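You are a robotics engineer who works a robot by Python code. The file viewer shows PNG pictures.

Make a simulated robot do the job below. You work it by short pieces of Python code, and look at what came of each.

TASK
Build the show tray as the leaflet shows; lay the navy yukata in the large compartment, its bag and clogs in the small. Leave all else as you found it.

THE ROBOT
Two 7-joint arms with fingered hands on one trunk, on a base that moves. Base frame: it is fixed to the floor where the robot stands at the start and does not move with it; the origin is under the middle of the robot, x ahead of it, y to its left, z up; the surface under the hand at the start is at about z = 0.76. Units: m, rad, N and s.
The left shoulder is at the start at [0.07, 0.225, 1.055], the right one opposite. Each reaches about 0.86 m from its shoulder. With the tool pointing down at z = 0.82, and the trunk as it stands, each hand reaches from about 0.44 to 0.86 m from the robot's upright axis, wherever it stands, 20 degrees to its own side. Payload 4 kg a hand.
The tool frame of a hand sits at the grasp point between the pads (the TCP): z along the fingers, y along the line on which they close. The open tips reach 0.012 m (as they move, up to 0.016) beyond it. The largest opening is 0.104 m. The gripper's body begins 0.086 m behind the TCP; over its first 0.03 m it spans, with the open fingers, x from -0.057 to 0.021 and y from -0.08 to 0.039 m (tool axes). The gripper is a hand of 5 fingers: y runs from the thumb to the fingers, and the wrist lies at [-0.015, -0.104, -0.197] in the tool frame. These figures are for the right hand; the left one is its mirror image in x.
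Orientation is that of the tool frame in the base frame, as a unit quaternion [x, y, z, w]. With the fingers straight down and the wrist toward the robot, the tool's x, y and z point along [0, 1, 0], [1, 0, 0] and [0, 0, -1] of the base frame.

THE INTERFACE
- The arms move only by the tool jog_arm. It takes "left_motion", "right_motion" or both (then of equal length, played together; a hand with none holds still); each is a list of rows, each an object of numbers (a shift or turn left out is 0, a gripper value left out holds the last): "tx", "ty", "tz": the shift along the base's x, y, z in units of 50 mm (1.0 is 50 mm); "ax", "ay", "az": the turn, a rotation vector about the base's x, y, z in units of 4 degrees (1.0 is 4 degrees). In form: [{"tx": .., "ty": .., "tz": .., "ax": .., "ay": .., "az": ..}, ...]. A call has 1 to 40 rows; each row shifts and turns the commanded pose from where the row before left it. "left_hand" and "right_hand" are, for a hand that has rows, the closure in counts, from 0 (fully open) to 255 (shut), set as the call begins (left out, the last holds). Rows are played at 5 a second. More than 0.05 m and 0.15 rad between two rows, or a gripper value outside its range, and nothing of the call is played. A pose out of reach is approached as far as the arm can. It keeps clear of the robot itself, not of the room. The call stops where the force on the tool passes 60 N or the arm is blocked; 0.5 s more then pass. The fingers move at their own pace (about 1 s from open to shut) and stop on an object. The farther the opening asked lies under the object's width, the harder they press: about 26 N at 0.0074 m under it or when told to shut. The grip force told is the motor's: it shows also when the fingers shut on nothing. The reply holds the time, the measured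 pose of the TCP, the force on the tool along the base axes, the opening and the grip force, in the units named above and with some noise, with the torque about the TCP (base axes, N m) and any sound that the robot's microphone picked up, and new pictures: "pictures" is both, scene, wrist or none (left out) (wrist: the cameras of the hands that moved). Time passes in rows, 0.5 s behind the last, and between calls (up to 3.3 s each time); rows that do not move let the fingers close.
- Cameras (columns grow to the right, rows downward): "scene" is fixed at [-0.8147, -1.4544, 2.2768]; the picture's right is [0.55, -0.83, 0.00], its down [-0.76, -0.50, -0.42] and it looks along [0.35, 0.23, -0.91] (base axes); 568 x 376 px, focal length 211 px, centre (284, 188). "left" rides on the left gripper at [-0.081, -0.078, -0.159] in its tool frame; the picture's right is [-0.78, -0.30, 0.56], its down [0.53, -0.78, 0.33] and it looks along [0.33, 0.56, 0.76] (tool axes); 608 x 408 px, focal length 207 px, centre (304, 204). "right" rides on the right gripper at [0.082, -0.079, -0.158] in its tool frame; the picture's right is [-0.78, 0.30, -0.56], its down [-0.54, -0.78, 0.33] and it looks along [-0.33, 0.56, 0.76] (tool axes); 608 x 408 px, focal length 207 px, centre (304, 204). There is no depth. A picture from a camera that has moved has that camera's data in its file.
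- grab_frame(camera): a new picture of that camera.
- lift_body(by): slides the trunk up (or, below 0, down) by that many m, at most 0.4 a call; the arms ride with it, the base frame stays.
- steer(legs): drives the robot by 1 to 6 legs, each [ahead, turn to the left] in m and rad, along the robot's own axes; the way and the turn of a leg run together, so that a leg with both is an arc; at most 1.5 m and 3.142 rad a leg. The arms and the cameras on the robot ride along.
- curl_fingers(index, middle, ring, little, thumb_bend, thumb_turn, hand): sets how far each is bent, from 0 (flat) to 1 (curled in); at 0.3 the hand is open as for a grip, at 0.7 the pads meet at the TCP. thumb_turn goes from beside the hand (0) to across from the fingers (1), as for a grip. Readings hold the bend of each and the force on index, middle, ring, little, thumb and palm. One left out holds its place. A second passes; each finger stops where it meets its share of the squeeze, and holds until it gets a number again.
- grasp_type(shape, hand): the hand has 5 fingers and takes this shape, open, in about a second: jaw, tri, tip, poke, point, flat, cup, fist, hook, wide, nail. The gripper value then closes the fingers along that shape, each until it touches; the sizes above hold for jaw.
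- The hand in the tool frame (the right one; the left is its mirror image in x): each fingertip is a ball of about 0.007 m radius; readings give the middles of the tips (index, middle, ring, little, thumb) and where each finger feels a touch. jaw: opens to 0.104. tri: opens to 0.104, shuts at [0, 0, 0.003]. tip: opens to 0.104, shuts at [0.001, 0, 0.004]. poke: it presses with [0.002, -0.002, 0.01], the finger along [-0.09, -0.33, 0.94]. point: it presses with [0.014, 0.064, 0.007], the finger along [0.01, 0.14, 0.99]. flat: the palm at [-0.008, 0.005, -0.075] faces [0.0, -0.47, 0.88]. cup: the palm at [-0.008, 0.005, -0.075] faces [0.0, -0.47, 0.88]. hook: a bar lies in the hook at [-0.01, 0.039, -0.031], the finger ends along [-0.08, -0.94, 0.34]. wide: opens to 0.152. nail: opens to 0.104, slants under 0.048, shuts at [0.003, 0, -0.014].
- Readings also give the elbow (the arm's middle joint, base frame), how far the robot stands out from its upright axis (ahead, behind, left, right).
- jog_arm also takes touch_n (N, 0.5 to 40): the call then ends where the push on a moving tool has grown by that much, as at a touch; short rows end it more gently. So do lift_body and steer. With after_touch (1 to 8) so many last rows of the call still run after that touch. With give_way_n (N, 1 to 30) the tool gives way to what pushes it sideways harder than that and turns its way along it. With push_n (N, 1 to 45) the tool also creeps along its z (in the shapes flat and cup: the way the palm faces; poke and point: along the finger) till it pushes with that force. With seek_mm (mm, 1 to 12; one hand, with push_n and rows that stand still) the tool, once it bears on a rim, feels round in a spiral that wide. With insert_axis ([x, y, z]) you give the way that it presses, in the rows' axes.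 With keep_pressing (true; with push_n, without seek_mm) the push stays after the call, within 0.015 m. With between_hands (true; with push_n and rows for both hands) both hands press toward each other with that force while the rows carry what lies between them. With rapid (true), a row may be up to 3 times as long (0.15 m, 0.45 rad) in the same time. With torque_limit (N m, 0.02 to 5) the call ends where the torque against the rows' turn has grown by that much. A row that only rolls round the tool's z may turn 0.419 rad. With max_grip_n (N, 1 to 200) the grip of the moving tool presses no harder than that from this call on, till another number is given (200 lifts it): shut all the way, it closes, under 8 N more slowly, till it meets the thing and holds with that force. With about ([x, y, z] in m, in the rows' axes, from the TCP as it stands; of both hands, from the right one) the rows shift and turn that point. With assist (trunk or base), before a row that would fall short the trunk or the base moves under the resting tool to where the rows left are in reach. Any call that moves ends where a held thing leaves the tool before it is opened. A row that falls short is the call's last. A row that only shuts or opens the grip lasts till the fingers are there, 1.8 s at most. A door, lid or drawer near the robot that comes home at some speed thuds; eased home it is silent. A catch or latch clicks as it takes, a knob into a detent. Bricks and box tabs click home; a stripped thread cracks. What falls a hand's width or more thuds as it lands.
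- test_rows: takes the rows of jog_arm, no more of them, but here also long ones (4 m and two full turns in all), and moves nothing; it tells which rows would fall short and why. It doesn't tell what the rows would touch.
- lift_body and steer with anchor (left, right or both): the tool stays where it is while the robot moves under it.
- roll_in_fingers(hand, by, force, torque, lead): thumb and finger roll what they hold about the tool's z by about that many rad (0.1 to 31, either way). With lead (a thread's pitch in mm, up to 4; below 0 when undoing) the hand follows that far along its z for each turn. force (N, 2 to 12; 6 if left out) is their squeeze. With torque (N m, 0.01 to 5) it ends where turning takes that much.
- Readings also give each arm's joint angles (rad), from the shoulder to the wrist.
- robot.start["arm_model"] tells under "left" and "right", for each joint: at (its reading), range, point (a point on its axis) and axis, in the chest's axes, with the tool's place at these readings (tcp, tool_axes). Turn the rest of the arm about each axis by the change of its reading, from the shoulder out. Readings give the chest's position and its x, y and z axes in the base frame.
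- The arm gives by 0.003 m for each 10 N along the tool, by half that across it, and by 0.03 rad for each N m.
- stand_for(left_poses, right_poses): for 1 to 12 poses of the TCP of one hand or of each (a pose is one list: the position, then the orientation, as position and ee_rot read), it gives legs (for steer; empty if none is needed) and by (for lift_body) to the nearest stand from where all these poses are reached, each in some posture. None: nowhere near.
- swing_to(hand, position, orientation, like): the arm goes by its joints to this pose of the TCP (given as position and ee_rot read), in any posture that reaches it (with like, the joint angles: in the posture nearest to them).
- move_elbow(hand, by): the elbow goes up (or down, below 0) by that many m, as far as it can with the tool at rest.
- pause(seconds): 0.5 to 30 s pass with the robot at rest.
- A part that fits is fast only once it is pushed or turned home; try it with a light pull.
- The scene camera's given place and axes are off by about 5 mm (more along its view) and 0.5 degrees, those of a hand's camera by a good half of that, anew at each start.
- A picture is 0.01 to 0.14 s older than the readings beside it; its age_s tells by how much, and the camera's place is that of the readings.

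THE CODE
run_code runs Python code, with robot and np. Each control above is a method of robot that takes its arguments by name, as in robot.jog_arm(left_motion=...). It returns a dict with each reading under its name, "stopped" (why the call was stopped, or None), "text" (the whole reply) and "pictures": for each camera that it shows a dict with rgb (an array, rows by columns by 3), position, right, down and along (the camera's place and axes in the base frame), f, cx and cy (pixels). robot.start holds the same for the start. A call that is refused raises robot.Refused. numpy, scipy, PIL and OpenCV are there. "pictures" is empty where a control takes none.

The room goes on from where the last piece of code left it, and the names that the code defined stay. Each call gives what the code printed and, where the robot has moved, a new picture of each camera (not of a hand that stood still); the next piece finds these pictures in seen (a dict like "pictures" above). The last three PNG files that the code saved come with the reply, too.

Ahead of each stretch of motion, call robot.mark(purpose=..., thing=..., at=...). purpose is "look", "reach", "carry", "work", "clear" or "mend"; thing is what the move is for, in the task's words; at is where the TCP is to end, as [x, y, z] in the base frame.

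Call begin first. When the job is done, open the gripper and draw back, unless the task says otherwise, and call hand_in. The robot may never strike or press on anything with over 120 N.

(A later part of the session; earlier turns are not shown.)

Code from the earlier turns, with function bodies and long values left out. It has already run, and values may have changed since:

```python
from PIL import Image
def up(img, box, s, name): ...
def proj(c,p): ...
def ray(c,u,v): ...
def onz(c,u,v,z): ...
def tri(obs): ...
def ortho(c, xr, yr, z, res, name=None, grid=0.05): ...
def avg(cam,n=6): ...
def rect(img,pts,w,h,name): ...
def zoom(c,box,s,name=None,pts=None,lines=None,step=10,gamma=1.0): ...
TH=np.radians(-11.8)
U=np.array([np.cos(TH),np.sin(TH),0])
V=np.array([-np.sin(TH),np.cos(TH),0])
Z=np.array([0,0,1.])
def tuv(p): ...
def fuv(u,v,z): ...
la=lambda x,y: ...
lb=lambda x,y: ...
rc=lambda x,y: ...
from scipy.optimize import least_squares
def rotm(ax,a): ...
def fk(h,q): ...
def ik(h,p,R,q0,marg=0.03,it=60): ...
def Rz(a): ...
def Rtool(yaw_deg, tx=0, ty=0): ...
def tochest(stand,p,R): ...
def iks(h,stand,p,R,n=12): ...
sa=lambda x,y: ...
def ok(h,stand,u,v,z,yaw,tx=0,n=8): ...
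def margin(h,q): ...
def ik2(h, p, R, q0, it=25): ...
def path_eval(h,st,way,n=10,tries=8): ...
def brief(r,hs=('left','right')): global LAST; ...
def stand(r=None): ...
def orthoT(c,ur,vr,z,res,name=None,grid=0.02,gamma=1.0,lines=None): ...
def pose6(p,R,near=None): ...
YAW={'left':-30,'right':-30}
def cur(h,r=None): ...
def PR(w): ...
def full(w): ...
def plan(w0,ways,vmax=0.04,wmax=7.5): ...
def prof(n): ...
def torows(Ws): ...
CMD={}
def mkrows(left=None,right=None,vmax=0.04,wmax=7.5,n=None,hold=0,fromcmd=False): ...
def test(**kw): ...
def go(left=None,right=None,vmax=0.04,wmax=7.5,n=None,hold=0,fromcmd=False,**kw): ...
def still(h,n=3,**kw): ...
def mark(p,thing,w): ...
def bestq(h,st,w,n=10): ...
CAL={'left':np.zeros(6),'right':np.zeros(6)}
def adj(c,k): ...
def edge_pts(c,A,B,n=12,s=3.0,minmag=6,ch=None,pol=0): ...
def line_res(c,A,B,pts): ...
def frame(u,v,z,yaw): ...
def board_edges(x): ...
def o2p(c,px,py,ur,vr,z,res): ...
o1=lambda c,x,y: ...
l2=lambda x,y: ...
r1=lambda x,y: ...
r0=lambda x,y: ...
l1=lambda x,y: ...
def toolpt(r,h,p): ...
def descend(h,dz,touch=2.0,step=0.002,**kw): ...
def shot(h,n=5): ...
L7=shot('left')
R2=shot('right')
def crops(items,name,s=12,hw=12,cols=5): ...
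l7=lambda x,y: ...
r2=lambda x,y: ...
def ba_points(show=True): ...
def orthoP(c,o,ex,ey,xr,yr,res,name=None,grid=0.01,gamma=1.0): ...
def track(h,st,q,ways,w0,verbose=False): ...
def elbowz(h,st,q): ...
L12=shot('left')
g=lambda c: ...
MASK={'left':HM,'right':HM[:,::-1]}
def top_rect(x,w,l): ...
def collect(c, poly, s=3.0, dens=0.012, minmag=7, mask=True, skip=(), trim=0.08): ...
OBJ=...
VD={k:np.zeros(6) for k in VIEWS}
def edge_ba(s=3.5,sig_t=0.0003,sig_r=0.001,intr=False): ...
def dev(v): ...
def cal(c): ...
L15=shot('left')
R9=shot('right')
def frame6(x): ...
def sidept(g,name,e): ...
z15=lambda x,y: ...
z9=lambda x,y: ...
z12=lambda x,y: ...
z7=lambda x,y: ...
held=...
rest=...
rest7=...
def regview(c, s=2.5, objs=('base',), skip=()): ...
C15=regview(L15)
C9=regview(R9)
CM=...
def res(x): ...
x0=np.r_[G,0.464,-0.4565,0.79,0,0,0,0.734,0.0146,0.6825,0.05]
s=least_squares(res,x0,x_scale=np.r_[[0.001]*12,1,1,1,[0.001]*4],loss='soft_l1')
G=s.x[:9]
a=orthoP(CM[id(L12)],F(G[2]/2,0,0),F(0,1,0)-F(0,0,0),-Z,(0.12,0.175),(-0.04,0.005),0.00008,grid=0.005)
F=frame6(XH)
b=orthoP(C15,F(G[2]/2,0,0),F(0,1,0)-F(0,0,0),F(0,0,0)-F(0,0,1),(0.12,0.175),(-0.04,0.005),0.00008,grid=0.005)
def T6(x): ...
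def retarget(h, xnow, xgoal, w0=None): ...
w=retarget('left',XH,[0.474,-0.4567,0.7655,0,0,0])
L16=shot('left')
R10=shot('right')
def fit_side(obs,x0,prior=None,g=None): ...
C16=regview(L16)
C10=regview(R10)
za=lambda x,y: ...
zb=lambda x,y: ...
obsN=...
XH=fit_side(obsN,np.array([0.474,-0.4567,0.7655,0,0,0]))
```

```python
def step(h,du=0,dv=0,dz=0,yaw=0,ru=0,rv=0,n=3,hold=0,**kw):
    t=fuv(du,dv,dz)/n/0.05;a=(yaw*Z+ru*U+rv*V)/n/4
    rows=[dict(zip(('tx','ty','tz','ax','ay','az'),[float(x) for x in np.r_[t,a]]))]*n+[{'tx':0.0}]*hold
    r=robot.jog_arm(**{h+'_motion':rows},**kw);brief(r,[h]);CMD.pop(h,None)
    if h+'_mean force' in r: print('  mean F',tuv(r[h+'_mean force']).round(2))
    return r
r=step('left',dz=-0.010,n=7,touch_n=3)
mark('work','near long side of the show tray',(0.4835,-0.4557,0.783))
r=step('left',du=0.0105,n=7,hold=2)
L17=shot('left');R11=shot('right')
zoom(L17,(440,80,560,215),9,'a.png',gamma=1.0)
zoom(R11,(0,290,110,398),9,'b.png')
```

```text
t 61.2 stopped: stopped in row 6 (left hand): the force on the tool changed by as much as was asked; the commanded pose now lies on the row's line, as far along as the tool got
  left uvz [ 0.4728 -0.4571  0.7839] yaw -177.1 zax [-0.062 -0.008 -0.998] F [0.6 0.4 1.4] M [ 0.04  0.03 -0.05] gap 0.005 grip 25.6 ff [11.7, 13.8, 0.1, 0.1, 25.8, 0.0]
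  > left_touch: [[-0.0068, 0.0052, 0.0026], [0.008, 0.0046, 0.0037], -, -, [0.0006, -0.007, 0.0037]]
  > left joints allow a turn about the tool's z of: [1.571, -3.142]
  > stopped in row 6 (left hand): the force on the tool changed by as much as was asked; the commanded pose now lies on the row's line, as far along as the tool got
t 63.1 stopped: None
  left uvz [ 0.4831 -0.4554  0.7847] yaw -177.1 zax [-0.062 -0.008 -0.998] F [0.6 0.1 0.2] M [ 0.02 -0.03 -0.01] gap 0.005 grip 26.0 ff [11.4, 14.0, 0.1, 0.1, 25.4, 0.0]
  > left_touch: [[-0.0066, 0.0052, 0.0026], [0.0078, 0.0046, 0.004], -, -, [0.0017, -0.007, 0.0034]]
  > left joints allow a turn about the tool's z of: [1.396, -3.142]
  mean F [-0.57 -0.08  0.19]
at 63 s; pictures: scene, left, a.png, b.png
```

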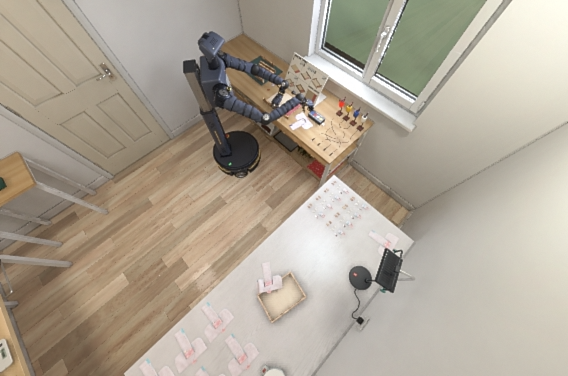

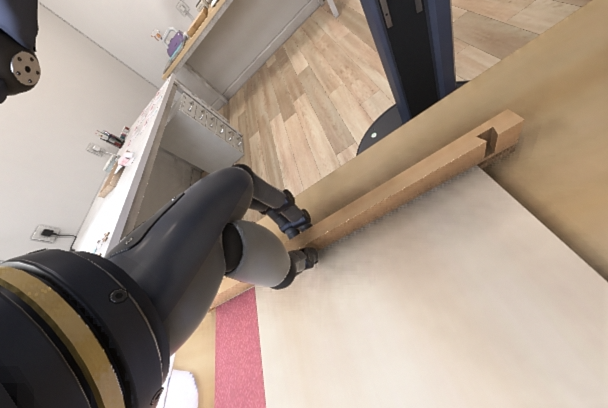

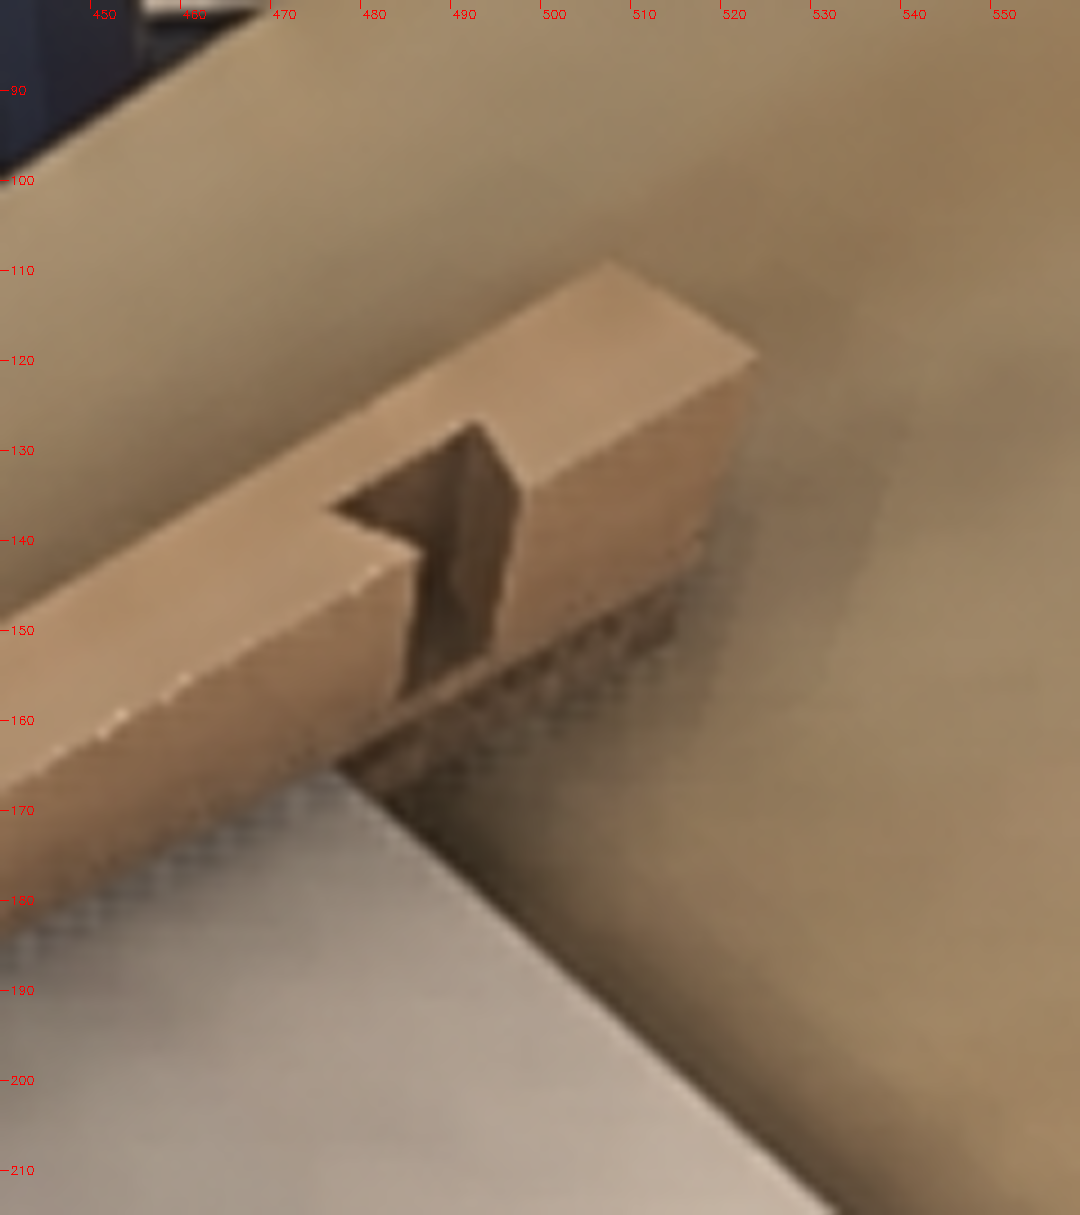

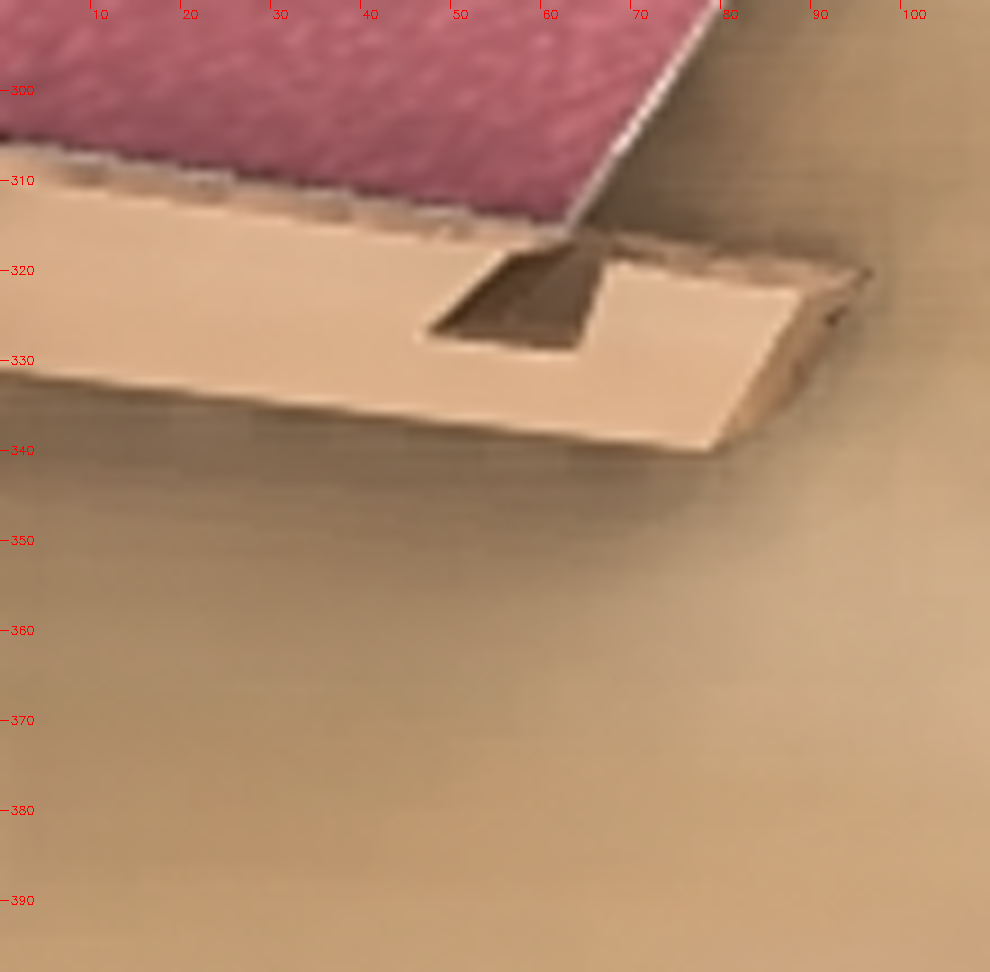

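```python
def fit_base(cs,x0,s=3.0,skip=(3,),red=True,show=True):
    # edges of top_rect: 0 right end, 1 far, 2 left end, 3 near
    x=np.array(x0,float);w,l=OBJ['base']['w'],OBJ['base']['l']
    for it,ss in enumerate((s,2.5)):
        Pn=top_rect(x,w,l);ob=[]
        for c in cs: ob+=[(c,i,p) for i,p in collect(c,Pn,s=ss,skip=skip).items()]
        def res(y):
            Pn=top_rect([y[0],y[1],x[2],y[2]],w,l)
            return np.concatenate([line_res(c,Pn[i],Pn[(i+1)%4],p) for c,i,p in ob])/0.3
        so=least_squares(res,x[[0,1,3]],x_scale=[.001,.001,.3],loss='cauchy');x[[0,1,3]]=so.x
    if show: print('base',x,[(i,len(p)) for c,i,p in ob],np.median(np.abs(so.fun*0.3)).round(2))
    return x
C17=cal(L17);C11=C10.copy();C11['rgb']=R11['rgb']
print(R11['position'],R10['position'])
XB=fit_base([C17,C11],[0.597,-0.4564,0.7696,0],s=5)
zb2=lambda x,y:(x/9,290+y/9)
obsN=[(C17,'to',1,za(611,259)),(C17,'ti',1,za(762,353)),(C17,'m_out',1,za(524,491)),(C17,'m_in',1,za(421,549)),(C17,'k_out',1,za(475,419)),(C17,'k_in',1,za(324,509)),(C17,'l_out',1,za(492,652)),(C17,'l_in',1,za(400,703)),
 (C11,'to',-1,zb2(711,452)),(C11,'ti',-1,zb2(805,291)),(C11,'m_out',-1,zb2(607,262)),(C11,'m_in',-1,zb2(511,255)),(C11,'k_out',-1,zb2(579,351)),(C11,'k_in',-1,zb2(422,336)),(C11,'bi',-1,zb2(873,270))]
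XN=fit_side(obsN,np.array([0.484,-0.4567,0.761,0,0,0]))
def rel(xs,xb,sign=-1):
    F=frame6(xs);B=frame(*xb);o=B(0,0);ea=B(1,0)-o;eb=B(0,1)-o
    for e in (1,-1):
        p=F(-sign*G[2]/2,e*0.1445,0.008)
        print('  end',e,'depth %.1f mm'%((OBJ['base']['w']/2-sign*(p-o)@ea)*1000),'offset along %.2f mm'%(((p-o)@eb-e*0.1445)*1000),'z %.4f'%(p[2]-0.008))
rel(XN,XB)
orthoT(C11,(0.465,0.53),(-0.635,-0.555),0.7696,0.0001,'a.png',grid=0.005)
```

```text
[ 0.3784 -0.7447  1.045 ] [ 0.3785 -0.7448  1.0449]
base [ 0.5963 -0.4556  0.7696  1.2921] [(2, 7), (0, 18), (1, 15)] 0.11
pose [ 0.4844 -0.4568  0.7604  1.572   1.4427  0.2449] rms 0.33
  end 1 depth 3.0 mm offset along 1.30 mm z 0.7609
  end -1 depth 4.4 mm offset along 1.30 mm z 0.7596
at 63 s; pictures: a.png
```

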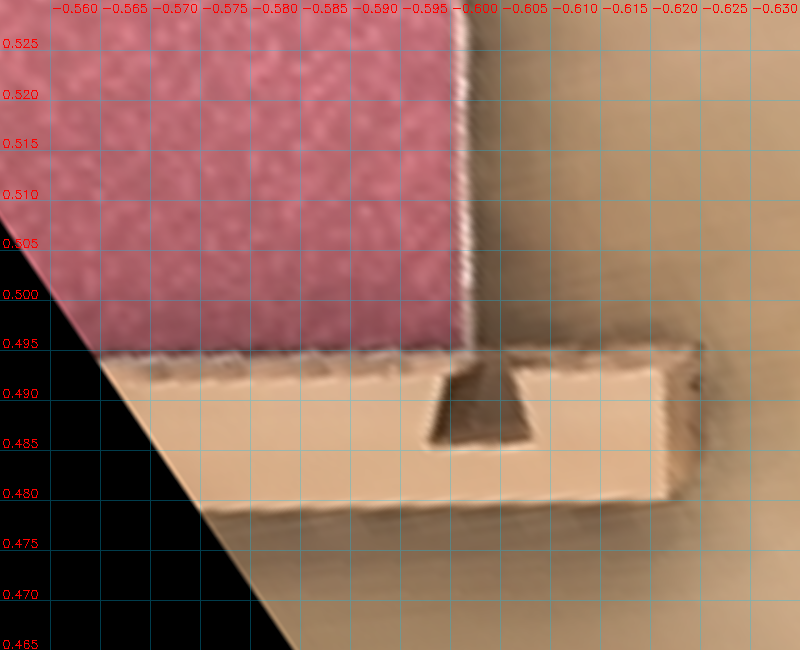

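```python
wr=[(0.60,-0.62,0.86,30),(0.60,-0.562,0.80,50),(0.60,-0.562,0.786,50)]
test(right=wr)
mark('reach','base of the show tray',(0.60,-0.562,0.781))
r=go(right=wr,vmax=0.03)
r=descend('right',0.008,touch=3)
mark('work','base of the show tray',(0.60,-0.562,0.779))
r=still('right',4,push_n=16,keep_pressing=True)
L18=shot('left');R12=shot('right')
Image.fromarray(L18['rgb']).save('a.png')
```

```text
11 rows: every row is in reach
right fingertips at the last pose, as now bent (base frame): [[0.484, -0.656, 0.782], [0.495, -0.669, 0.782], [0.506, -0.681, 0.786], [0.517, -0.693, 0.798], [0.455, -0.687, 0.783]]
t 65.7 stopped: None
  right uvz [ 0.5996 -0.563   0.7846] yaw 49.7 zax [-0.004 -0.001 -1.   ] F [-0.   0.2  0. ] M [ 0.   -0.02  0.04] gap 0.0256 grip 0.0 ff [0.0, 0.0, 0.0, 0.0, 0.0, 0.1]
  > left_touch: [[-0.0088, 0.0055, 0.0033], [0.0085, 0.006, 0.0038], -, -, [0.001, -0.0066, 0.0032]]
  > right joints allow a turn about the tool's z of: [1.571, -0.349]
t 67.1 stopped: stopped in row 4 (right hand): the force on the tool changed by as much as was asked; the commanded pose now lies on the row's line, as far along as the tool got
  right uvz [ 0.6003 -0.562   0.783 ] yaw 49.7 zax [-0.002 -0.001 -1.   ] F [0.4 0.3 0.2] M [-0.02  0.01  0.  ] gap 0.0258 grip 0.1 ff [0.2, 0.1, 0.1, 0.0, 0.4, 0.0]
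  > left_touch: [[-0.0088, 0.0044, 0.0044], [0.0116, 0.0063, 0.0041], -, -, [0.0008, -0.0072, 0.0027]]
  > right joints allow a turn about the tool's z of: [1.396, -0.349]
  > stopped in row 4 (right hand): the force on the tool changed by as much as was asked; the commanded pose now lies on the row's line, as far along as the tool got
t 68.4 stopped: None
  right uvz [ 0.6008 -0.561   0.7822] yaw 49.8 zax [ 0.001 -0.004 -1.   ] F [-2.4 -0.3 15.7] M [-0.11  0.17  0.02] gap 0.0269 grip 0.0 ff [3.1, 1.5, 0.0, 0.0, 12.0, 0.0]
  > left_touch: [[-0.0071, 0.0049, 0.0038], [0.0104, 0.0059, 0.0037], -, -, [0.002, -0.007, 0.0032]]
  > right_touch: [[0.0085, 0.0211, 0.0115], [-0.0064, 0.0168, 0.0116], -, -, [0.0046, -0.0249, 0.0117]]
  > right joints allow a turn about the tool's z of: [1.396, -0.349]
at 68 s; pictures: scene, right, a.png
```

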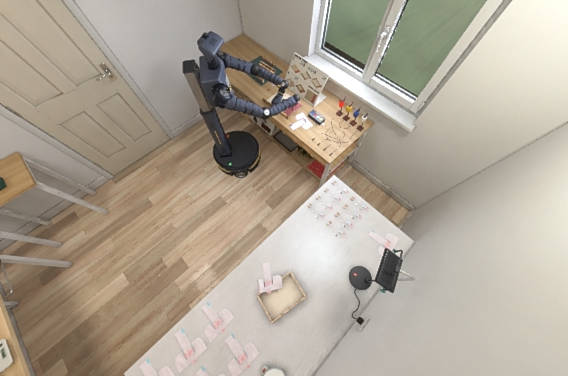

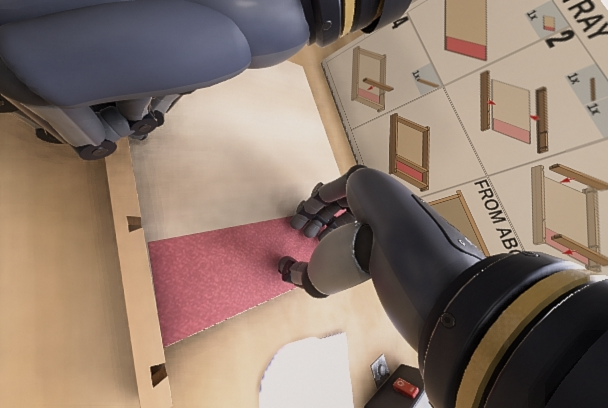

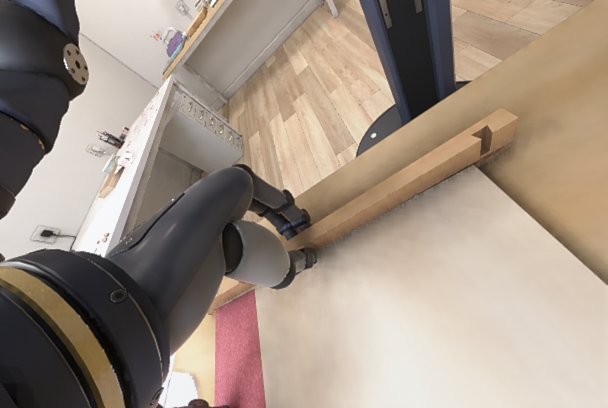

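```python
def seg_pts(c,A,B,inside,n,s,pol=1,minmag=4,mask=True,tr=0.15):
    pts=[]
    for t in np.linspace(tr,1-tr,n) if n>1 else [0.5]:
        p=A+(B-A)*t
        if (p-c['position'])@c['along']<0.03: continue
        a=proj(c,p)
        if not(6<a[0]<602 and 6<a[1]<402): continue
        if mask and MASK[c['hand']][int(a[1]),int(a[0])]: continue
        d=proj(c,p+(B-A)*1e-2)-a;nn=np.array([-d[1],d[0]])
        sg=np.sign((proj(c,p+inside*1e-3)-a)@nn)
        e=edge_pts(c,p,p+(B-A)*1e-2,n=1,s=s,minmag=minmag,pol=sg*pol)
        if len(e): pts.append(e[0])
    return np.array(pts).reshape(-1,2)
DIV=0.0725
def side_segs(F,c,div):
    # (A,B,direction of the brighter side,n,pol) in the side's frame; a points to the inner face
    L,H,t,sc,wm,wb,dp,zb,wl=G;o=F(0,0,0);ea=F(1,0,0)-o;eb=F(0,1,0)-o;ez=F(0,0,1)-o;S=[]
    S.append((F(-t/2,-L/2,H),F(-t/2,L/2,H),ea,24,0))
    S.append((F(t/2,-sc+0.006,H),F(t/2,sc-0.006,H),-ea,20,0))
    for e in (1,-1): S.append((F(-t/2,e*L/2,H),F(t/2,e*L/2,H),-e*eb,3,0))
    see=(c['position']-F(t/2,0,0))@ea>0.03
    for b in (sc,-sc,div):
        S.append((F(t/2-dp,b-wb/2,H),F(t/2-dp,b+wb/2,H),-ea,3,1))
        for e in (1,-1):
            S.append((F(t/2-dp,b+e*wb/2,H),F(t/2,b+e*wm/2,H),e*eb,2,1))
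            if see: S.append((F(t/2,b+e*wm/2,H),F(t/2,b+e*wl/2,zb),e*eb,3,1))
        if see: S.append((F(t/2,b-wl/2,zb),F(t/2,b+wl/2,zb),-ez,1,1))
    return S
def auto_fit(segf,cs,x0,ss=(4,2),sig=(0.003,0.003,0.0005,3,3,0.3),masks=None,show=True):
    x=np.array(x0,float);x0=x.copy();sig=np.array(sig)
    for s in ss:
        ob=[]
        for j,c in enumerate(cs):
            for i,(A,B,ins,n,pol) in enumerate(segf(frame6(x),c)):
                p=seg_pts(c,A,B,ins,n,s,pol,tr=0.3 if n<=3 else 0.02)
                if masks and masks[j] is not None and len(p): p=p[[masks[j](q) for q in p]]
                if len(p): ob.append((j,i,p))
        base_=[segf(frame6(x),c) for c in cs];o,Rm=T6(x)
        loc=[(j,Rm.T@(base_[j][i][0]-o),Rm.T@(base_[j][i][1]-o),p) for j,i,p in ob]
        def res(y,raw=False):
            o,Rm=T6(y);r=np.concatenate([line_res(cs[j],o+Rm@a,o+Rm@b,p) for j,a,b,p in loc])
            if raw: return r
            r=r/0.4;return np.r_[np.sign(r)*np.sqrt(np.log1p(r*r/2)*2),(y-x0)/sig]
        x=least_squares(res,x,x_scale=[.001,.001,.001,1,1,1]).x
    r=res(x,True)
    if show: print('fit',x,'n',len(r),'med %.2f'%np.median(np.abs(r)))
    return x
def wire(segf,x,c): return [(A,B) for A,B,*_ in segf(frame6(x),c)]
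def basewire(xb):
    Pn=top_rect(xb,OBJ['base']['w'],OBJ['base']['l']);return [(Pn[i],Pn[(i+1)%4],(255,0,255)) for i in range(4)]
segN=lambda F,c:side_segs(F,c,-DIV)
C18=cal(L18);C12=cal(R12)
XB=fit_base([C18,C12],XB,s=5)
XN=auto_fit(segN,[C18,C12],np.r_[XN[:2]+[0,-0.001],0.7602,XN[3:5],0],ss=(5,3,2))
rel(XN,XB)
zoom(C18,(440,90,550,200),9,'a.png',lines=wire(segN,XN,C18)+basewire(XB))
zoom(C12,(100,190,220,400),6,'b.png',lines=wire(segN,XN,C12)+basewire(XB))
```

```text
base [ 0.5964 -0.4563  0.7696  1.2592] [(2, 7), (0, 5), (1, 14), (2, 2)] 0.04
fit [ 0.4819 -0.4573  0.7611  2.1097  1.7797 -0.325 ] n 68 med 0.24
  end 1 depth -1.0 mm offset along 1.59 mm z 0.7601
  end -1 depth 3.4 mm offset along 1.63 mm z 0.7617
at 68 s; pictures: a.png, b.png
```

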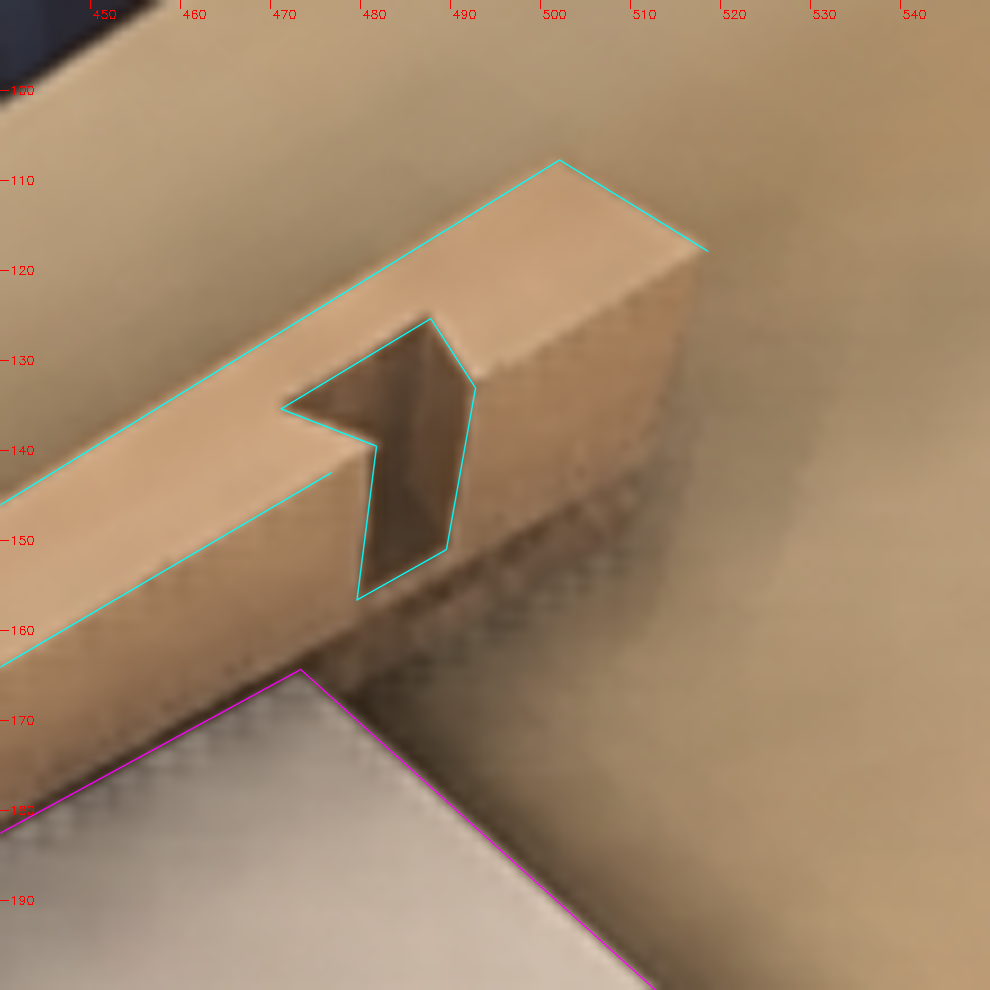

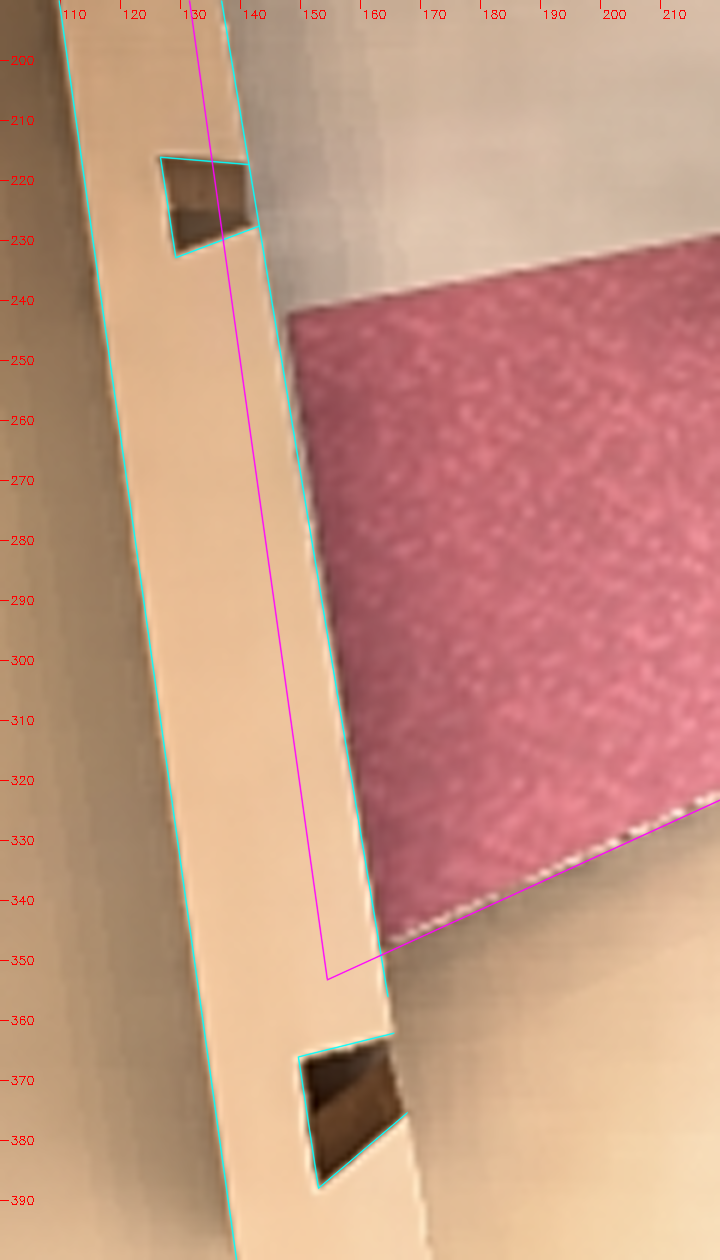

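```python
mark('work','near long side of the show tray',(0.489,-0.4575,0.784))
r=step('left',du=0.002,dv=-0.002,dz=-0.0005,yaw=-0.85,rv=-1.0,n=3)
r=step('left',du=0.008,n=8,touch_n=5)
def both():
    a,b=shot('left',4),shot('right',4);return cal(a),cal(b)
CL,CR=both()
XB=fit_base([CL,CR],XB,s=4)
XN=auto_fit(segN,[CL,CR],[XB[0]-0.110,XB[1]-0.0026,0.7605,XB[3],1,0],ss=(5,3,2))
rel(XN,XB)
zoom(CL,(440,90,550,200),9,'a.png',lines=wire(segN,XN,CL)+basewire(XB))
zoom(CR,(100,190,220,400),6,'b.png',lines=wire(segN,XN,CR)+basewire(XB))
```

```text
t 70.1 stopped: None
  left uvz [ 0.485  -0.4578  0.7838] yaw -178.0 zax [-0.044 -0.011 -0.999] F [-2.6  0.9  0.1] M [-0.02  0.05  0.05] gap 0.0039 grip 26.1 ff [14.5, 15.4, 0.0, 0.0, 24.4, 0.0]
  > left_touch: [[-0.0069, 0.0054, 0.0029], [0.0048, 0.0063, 0.0038], -, -, [0.0011, -0.007, 0.0024]]
  > right_touch: [[0.0103, 0.021, 0.012], -, -, -, [0.0045, -0.0247, 0.0116]]
  > left joints allow a turn about the tool's z of: [1.396, -3.316]
t 72.2 stopped: stopped in row 8 (left hand): the force on the tool changed by as much as was asked; the commanded pose now lies on the row's line, as far along as the tool got
  left uvz [ 0.4881 -0.4581  0.7844] yaw -178.0 zax [-0.05  -0.012 -0.999] F [-1.4 -0.4  0.6] M [-0.05  0.04  0.  ] gap 0.0046 grip 26.2 ff [12.2, 14.1, 0.0, 0.0, 24.7, 0.0]
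  > left_touch: [[-0.0064, 0.0053, 0.0035], [0.0071, 0.0057, 0.0039], -, -, [0.0009, -0.0063, 0.0032]]
  > right_touch: [[0.0099, 0.0179, 0.011], [-0.0069, 0.0179, 0.0115], -, -, [0.0035, -0.0192, 0.0113]]
  > left joints allow a turn about the tool's z of: [1.396, -3.316]
  > stopped in row 8 (left hand): the force on the tool changed by as much as was asked; the commanded pose now lies on the row's line, as far along as the tool got
base [ 0.5998 -0.4564  0.7696  0.2815] [(2, 6), (0, 5), (1, 14), (2, 2)] 0.1
fit [ 0.4879 -0.4597  0.7613  0.1379  2.009  -0.1236] n 68 med 0.13
  end 1 depth 4.2 mm offset along -2.79 mm z 0.7608
  end -1 depth 3.5 mm offset along -2.79 mm z 0.7614
at 72 s; pictures: scene, left, a.png, b.png
```

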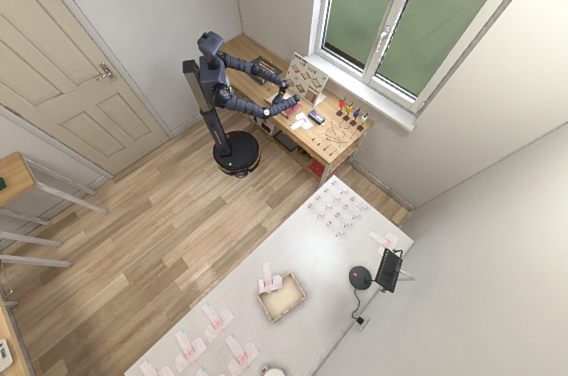

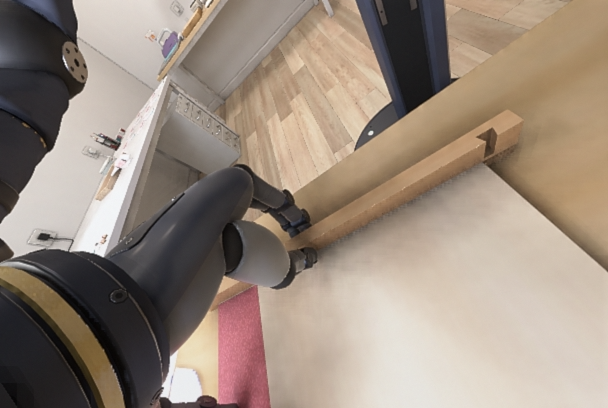

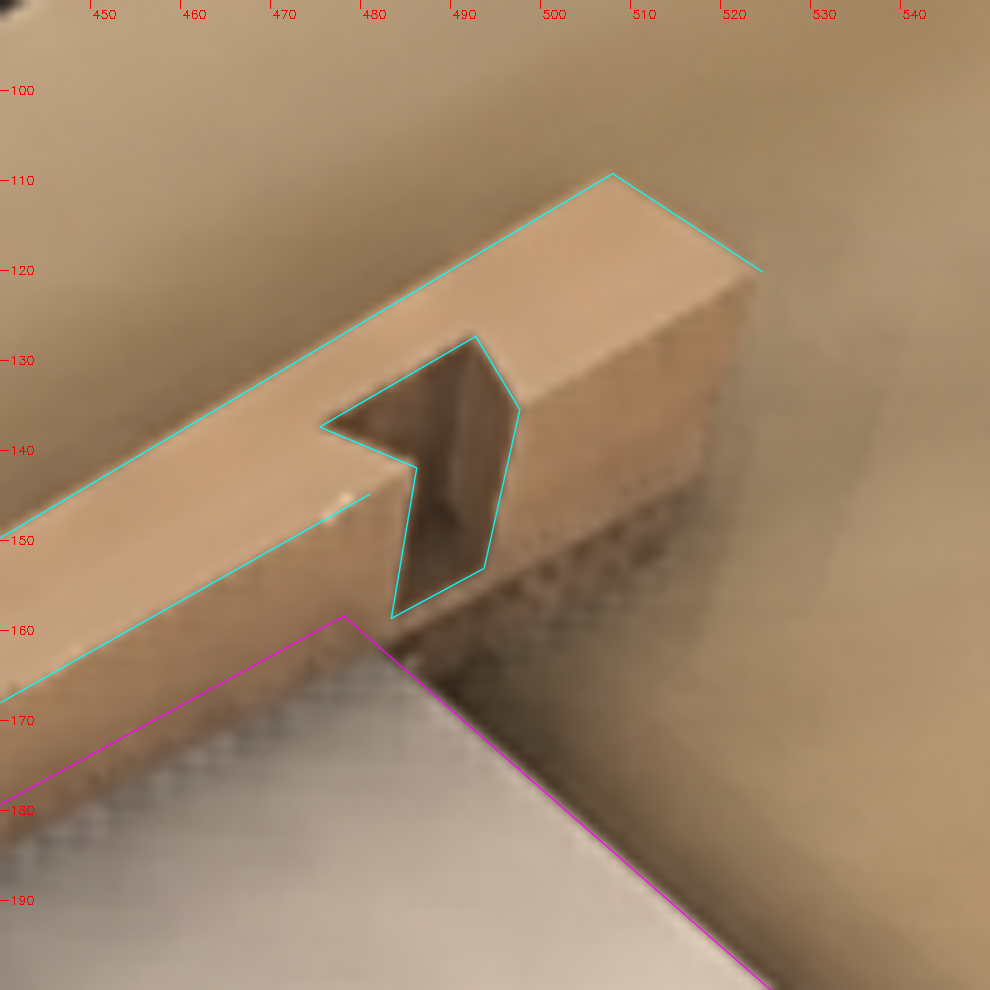

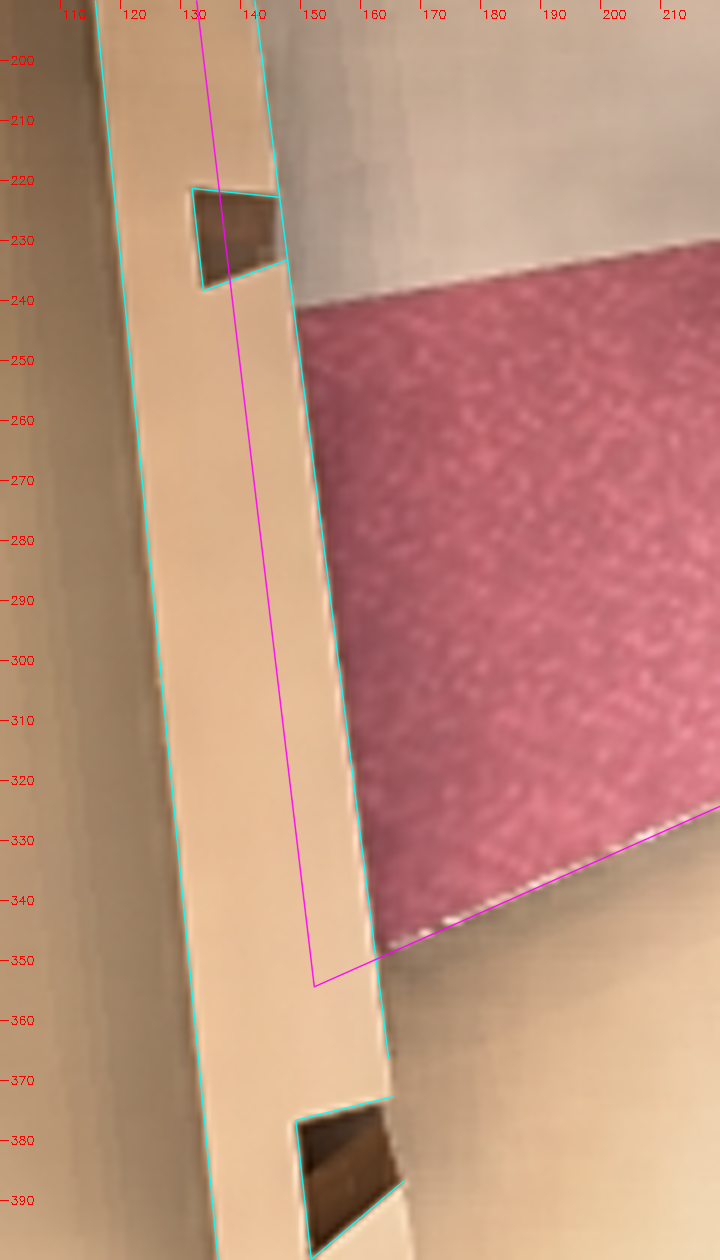

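```python
mark('clear','near long side of the show tray',(0.488,-0.458,0.83))
r=still('left',2,left_hand=180)
wl=[(0.4885,-0.458,0.825,-178,-2,0),(0.53,-0.36,0.86,-179),(0.63,0.02,0.85,-182),(0.6457,0.0544,0.818,-182.4)]
test(left=wl)
mark('reach','far long side of the show tray',(0.6457,0.0544,0.789))
r=go(left=wl,vmax=0.04)
print(r['left_fingertips'],r['left_joint angles'])
CL,CR=both()
tips=[toolpt(LAST,'left',p) for p in np.array(LAST['left_fingertips'])[[0,1,4]]]
circ=lambda tips:[(tuv(p)+[0.007*np.cos(a),0.007*np.sin(a),0],tuv(p)+[0.007*np.cos(a+.4),0.007*np.sin(a+.4),0]) for p in tips for a in np.arange(0,6.3,.4)]
orthoT(CL,(0.60,0.72),(-0.13,0.24),0.8001,0.00028,'a.png',grid=0.01,lines=circ(tips))
XN=auto_fit(segN,[CR],np.r_[XN[:2],0.7602,XN[3],0,0],ss=(5,3,2),sig=(0.003,0.003,0.0003,3,0.5,0.05))
zoom(CR,(40,20,360,408),3,'b.png',lines=wire(segN,XN,CR)+basewire(XB))
```

```text
t 74.1 stopped: None
  left uvz [ 0.4886 -0.4581  0.7843] yaw -178.0 zax [-0.046 -0.01  -0.999] F [-0.1  0.3 -0.1] M [ 0.   -0.02  0.  ] gap 0.031 grip 0.1 ff [0.1, 0.0, 0.0, 0.1, 0.0, 0.0]
  > right_touch: [[0.0103, 0.0246, 0.0123], -, -, -, [0.0031, -0.026, 0.012]]
  > left joints allow a turn about the tool's z of: [1.396, -3.316]
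18 rows: every row is in reach
left fingertips at the last pose, as now bent (base frame): [[0.624, -0.065, 0.813], [0.62, -0.082, 0.813], [0.644, -0.104, 0.873], [0.641, -0.116, 0.88], [0.666, -0.084, 0.814]]
t 78.2 stopped: None
  left uvz [0.6473 0.0549 0.8159] yaw 177.7 zax [-0.003  0.003 -1.   ] F [-0.5 -0.2  0.2] M [-0.05  0.02  0.  ] gap 0.031 grip 0.0 ff [0.1, 0.0, 0.0, 0.1, 0.0, 0.1]
  > right_touch: [[0.01, 0.0215, 0.0126], -, -, -, [0.0037, -0.0243, 0.0128]]
  > left joints allow a turn about the tool's z of: [0.524, -3.142]
[[-0.0072, 0.0215, 0.0036], [0.0091, 0.0222, 0.003], [0.0241, -0.0073, -0.0555], [0.0364, -0.0076, -0.0625], [0.0002, -0.0233, 0.0031]] [0.771, 1.318, -1.045, 1.384, 1.775, -1.847, -2.583]
fit [ 0.4888 -0.4601  0.7605  0.1113  0.0189 -0.0087] n 48 med 0.13
at 78 s; pictures: scene, left, a.png, b.png
```

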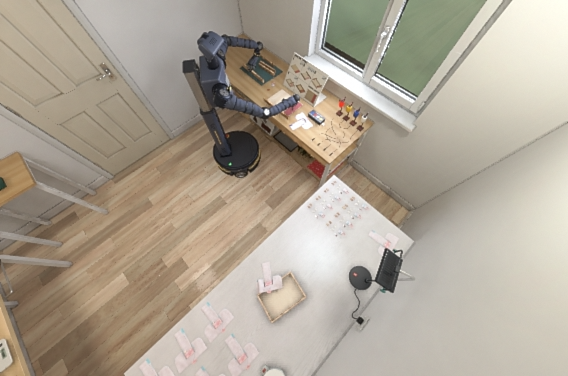

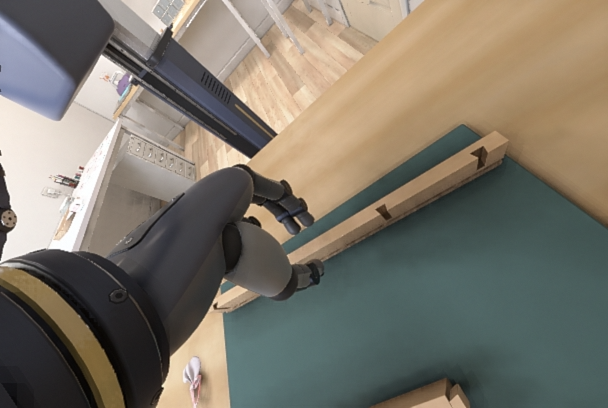

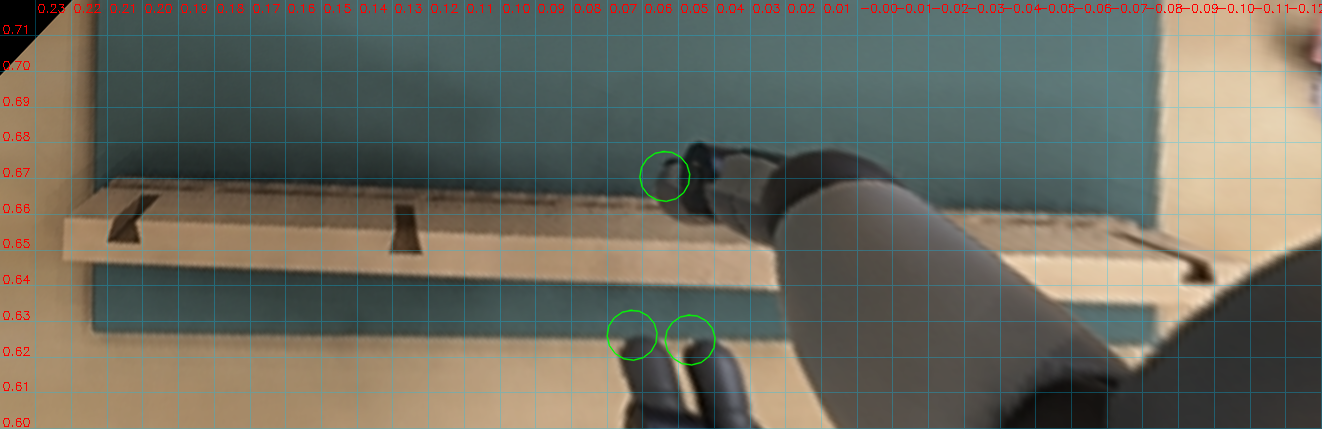

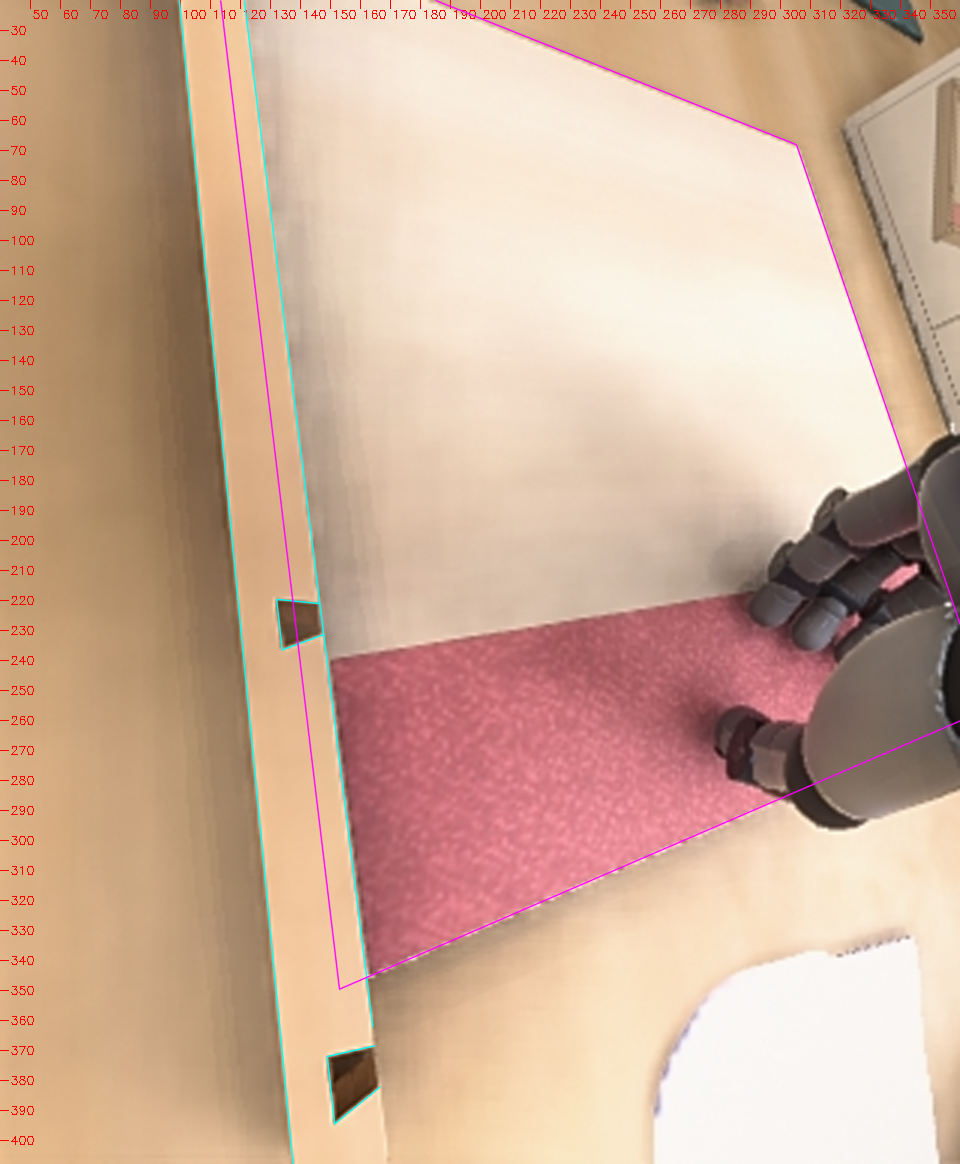

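```python
r=go(left=[(0.6457,0.0544,0.803,-182.4),(0.6457,0.0544,0.7895,-182.4)],vmax=0.008)
r=still('left',3,left_hand=255)
print(r['left_fingertips'])
wl=[(0.646,0.054,0.835,-182.4),(0.635,0.02,0.872,-170),(0.59,-0.2,0.88,-90),(0.68,-0.42,0.865,-14),(0.72,-0.458,0.815,0)]
wr=[(0.60,-0.562,0.80,50),(0.56,-0.545,0.805,47),(0.545,-0.535,0.788,45)]
test(left=wl,right=wr)
```

```text
t 79.7 stopped: None
  left uvz [0.6441 0.054  0.7898] yaw 177.3 zax [ 0.  0. -1.] F [-0.4 -1.2 -0.2] M [0.01 0.02 0.03] gap 0.031 grip 0.1 ff [0.0, 0.1, 0.0, 0.1, 0.0, 0.1]
  > right_touch: [[0.0104, 0.0202, 0.0113], -, -, -, [0.0041, -0.0236, 0.0125]]
  > left joints allow a turn about the tool's z of: [0.524, -3.142]
t 81.8 stopped: None
  left uvz [0.6442 0.0539 0.7898] yaw 177.3 zax [ 0.    -0.003 -1.   ] F [-0.7 -0.9 -0.9] M [-0.03  0.01 -0.01] gap 0.0051 grip 25.8 ff [11.7, 12.4, 0.0, 0.0, 24.0, 0.0]
  > left_touch: [[-0.0093, 0.0051, 0.0035], [0.0101, 0.0052, 0.0053], -, -, [-0.0012, -0.0068, 0.0039]]
  > right_touch: [[0.0097, 0.0203, 0.0133], -, -, -, [0.0043, -0.024, 0.0121]]
  > left joints allow a turn about the tool's z of: [0.524, -3.142]
[[-0.0091, 0.0102, 0.0045], [0.0096, 0.0084, 0.0041], [0.0249, -0.0078, -0.063], [0.0358, -0.007, -0.0682], [-0.0009, -0.0122, 0.0021]]
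28 rows: every row is in reach
left fingertips at the last pose, as now bent (base frame): [[0.618, -0.606, 0.811], [0.622, -0.587, 0.811], [0.61, -0.569, 0.878], [0.612, -0.558, 0.883], [0.599, -0.594, 0.814]]
right fingertips at the last pose, as now bent (base frame): [[0.435, -0.618, 0.775], [0.445, -0.632, 0.776], [0.454, -0.645, 0.779], [0.464, -0.657, 0.791], [0.404, -0.645, 0.776]]
at 82 s; pictures: scene, left
```

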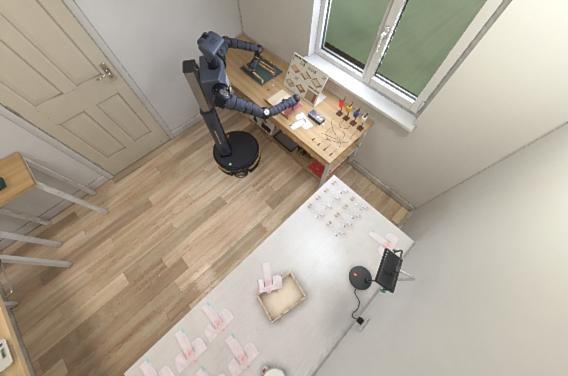

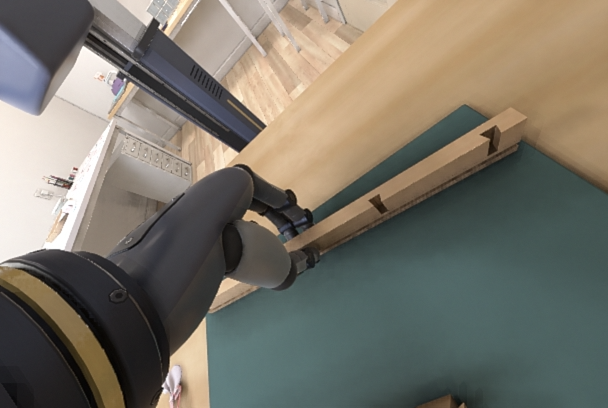

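```python
wl=[(0.6445,0.054,0.835,-182.5),(0.63,0.03,0.872,-170),(0.62,-0.11,0.88,-90),(0.695,-0.26,0.87,-10),(0.718,-0.40,0.84,0),(0.72,-0.459,0.808,0)]
wr=[(0.60,-0.562,0.80,50),(0.56,-0.545,0.806,47),(0.545,-0.535,0.792,45)]
test(left=wl,right=wr)
rows,paths=mkrows(left=wl,right=wr,vmax=0.035,wmax=7)
dm=9
for a,b in zip(paths['left'],paths['right']):
    pa,Ra=PR(a);pb,Rb=PR(b);pl=[pa+Ra[:,0]*s for s in np.linspace(-0.168,0.168,30)]
    kn=[pb+Rb@k for k in ([0.02,0.05,-0.03],[-0.05,0.05,-0.04],[0.02,0.04,-0.08],[-0.055,0.04,-0.08],[0.024,-0.03,-0.11])]
    dm=min(dm,min(np.linalg.norm((p-k)[:2]) for p in pl for k in kn))
print('least clearance',dm)
mark('carry','far long side of the show tray',(0.711,-0.459,0.784))
r=go(left=wl,right=wr,vmax=0.035,wmax=7)
print(r['left_fingertips'],r['left_joint angles'])
```

```text
32 rows: every row is in reach
left fingertips at the last pose, as now bent (base frame): [[0.618, -0.606, 0.804], [0.622, -0.588, 0.804], [0.61, -0.57, 0.871], [0.612, -0.559, 0.876], [0.599, -0.594, 0.806]]
right fingertips at the last pose, as now bent (base frame): [[0.435, -0.618, 0.779], [0.445, -0.631, 0.78], [0.454, -0.645, 0.783], [0.464, -0.657, 0.795], [0.404, -0.645, 0.78]]
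least clearance 0.08915612333703958
t 90.0 stopped: None
  left uvz [ 0.719  -0.4578  0.8087] yaw -0.1 zax [-0.004 -0.002 -1.   ] F [ 0.2 -0.9 -0.7] M [ 0.03 -0.    0.01] gap 0.003 grip 25.6 ff [10.4, 14.8, 0.0, 0.0, 25.1, 0.0]
  right uvz [ 0.5424 -0.5351  0.7835] yaw 44.9 zax [-0.005  0.004 -1.   ] F [0.5 0.4 0. ] M [-0.    0.01  0.  ] gap 0.0278 grip 0.0 ff [0.0, 0.0, 0.0, 0.0, 0.1, 0.0]
  > left_touch: [[-0.0089, 0.0008, 0.0023], [0.0068, 0.0065, 0.0037], -, -, [0.0066, -0.007, 0.0022]]
  > left joints allow a turn about the tool's z of: [2.094, -0.873]
  > right joints allow a turn about the tool's z of: [2.443, -1.222]
[[-0.0103, 0.0051, 0.0031], [0.0058, 0.0097, 0.0039], [0.026, -0.0039, -0.0664], [0.0366, -0.0068, -0.07], [0.0076, -0.0106, 0.0009]] [1.051, 0.237, -1.159, 1.154, 0.37, -1.464, 1.393]
at 90 s; pictures: scene, right, left
```

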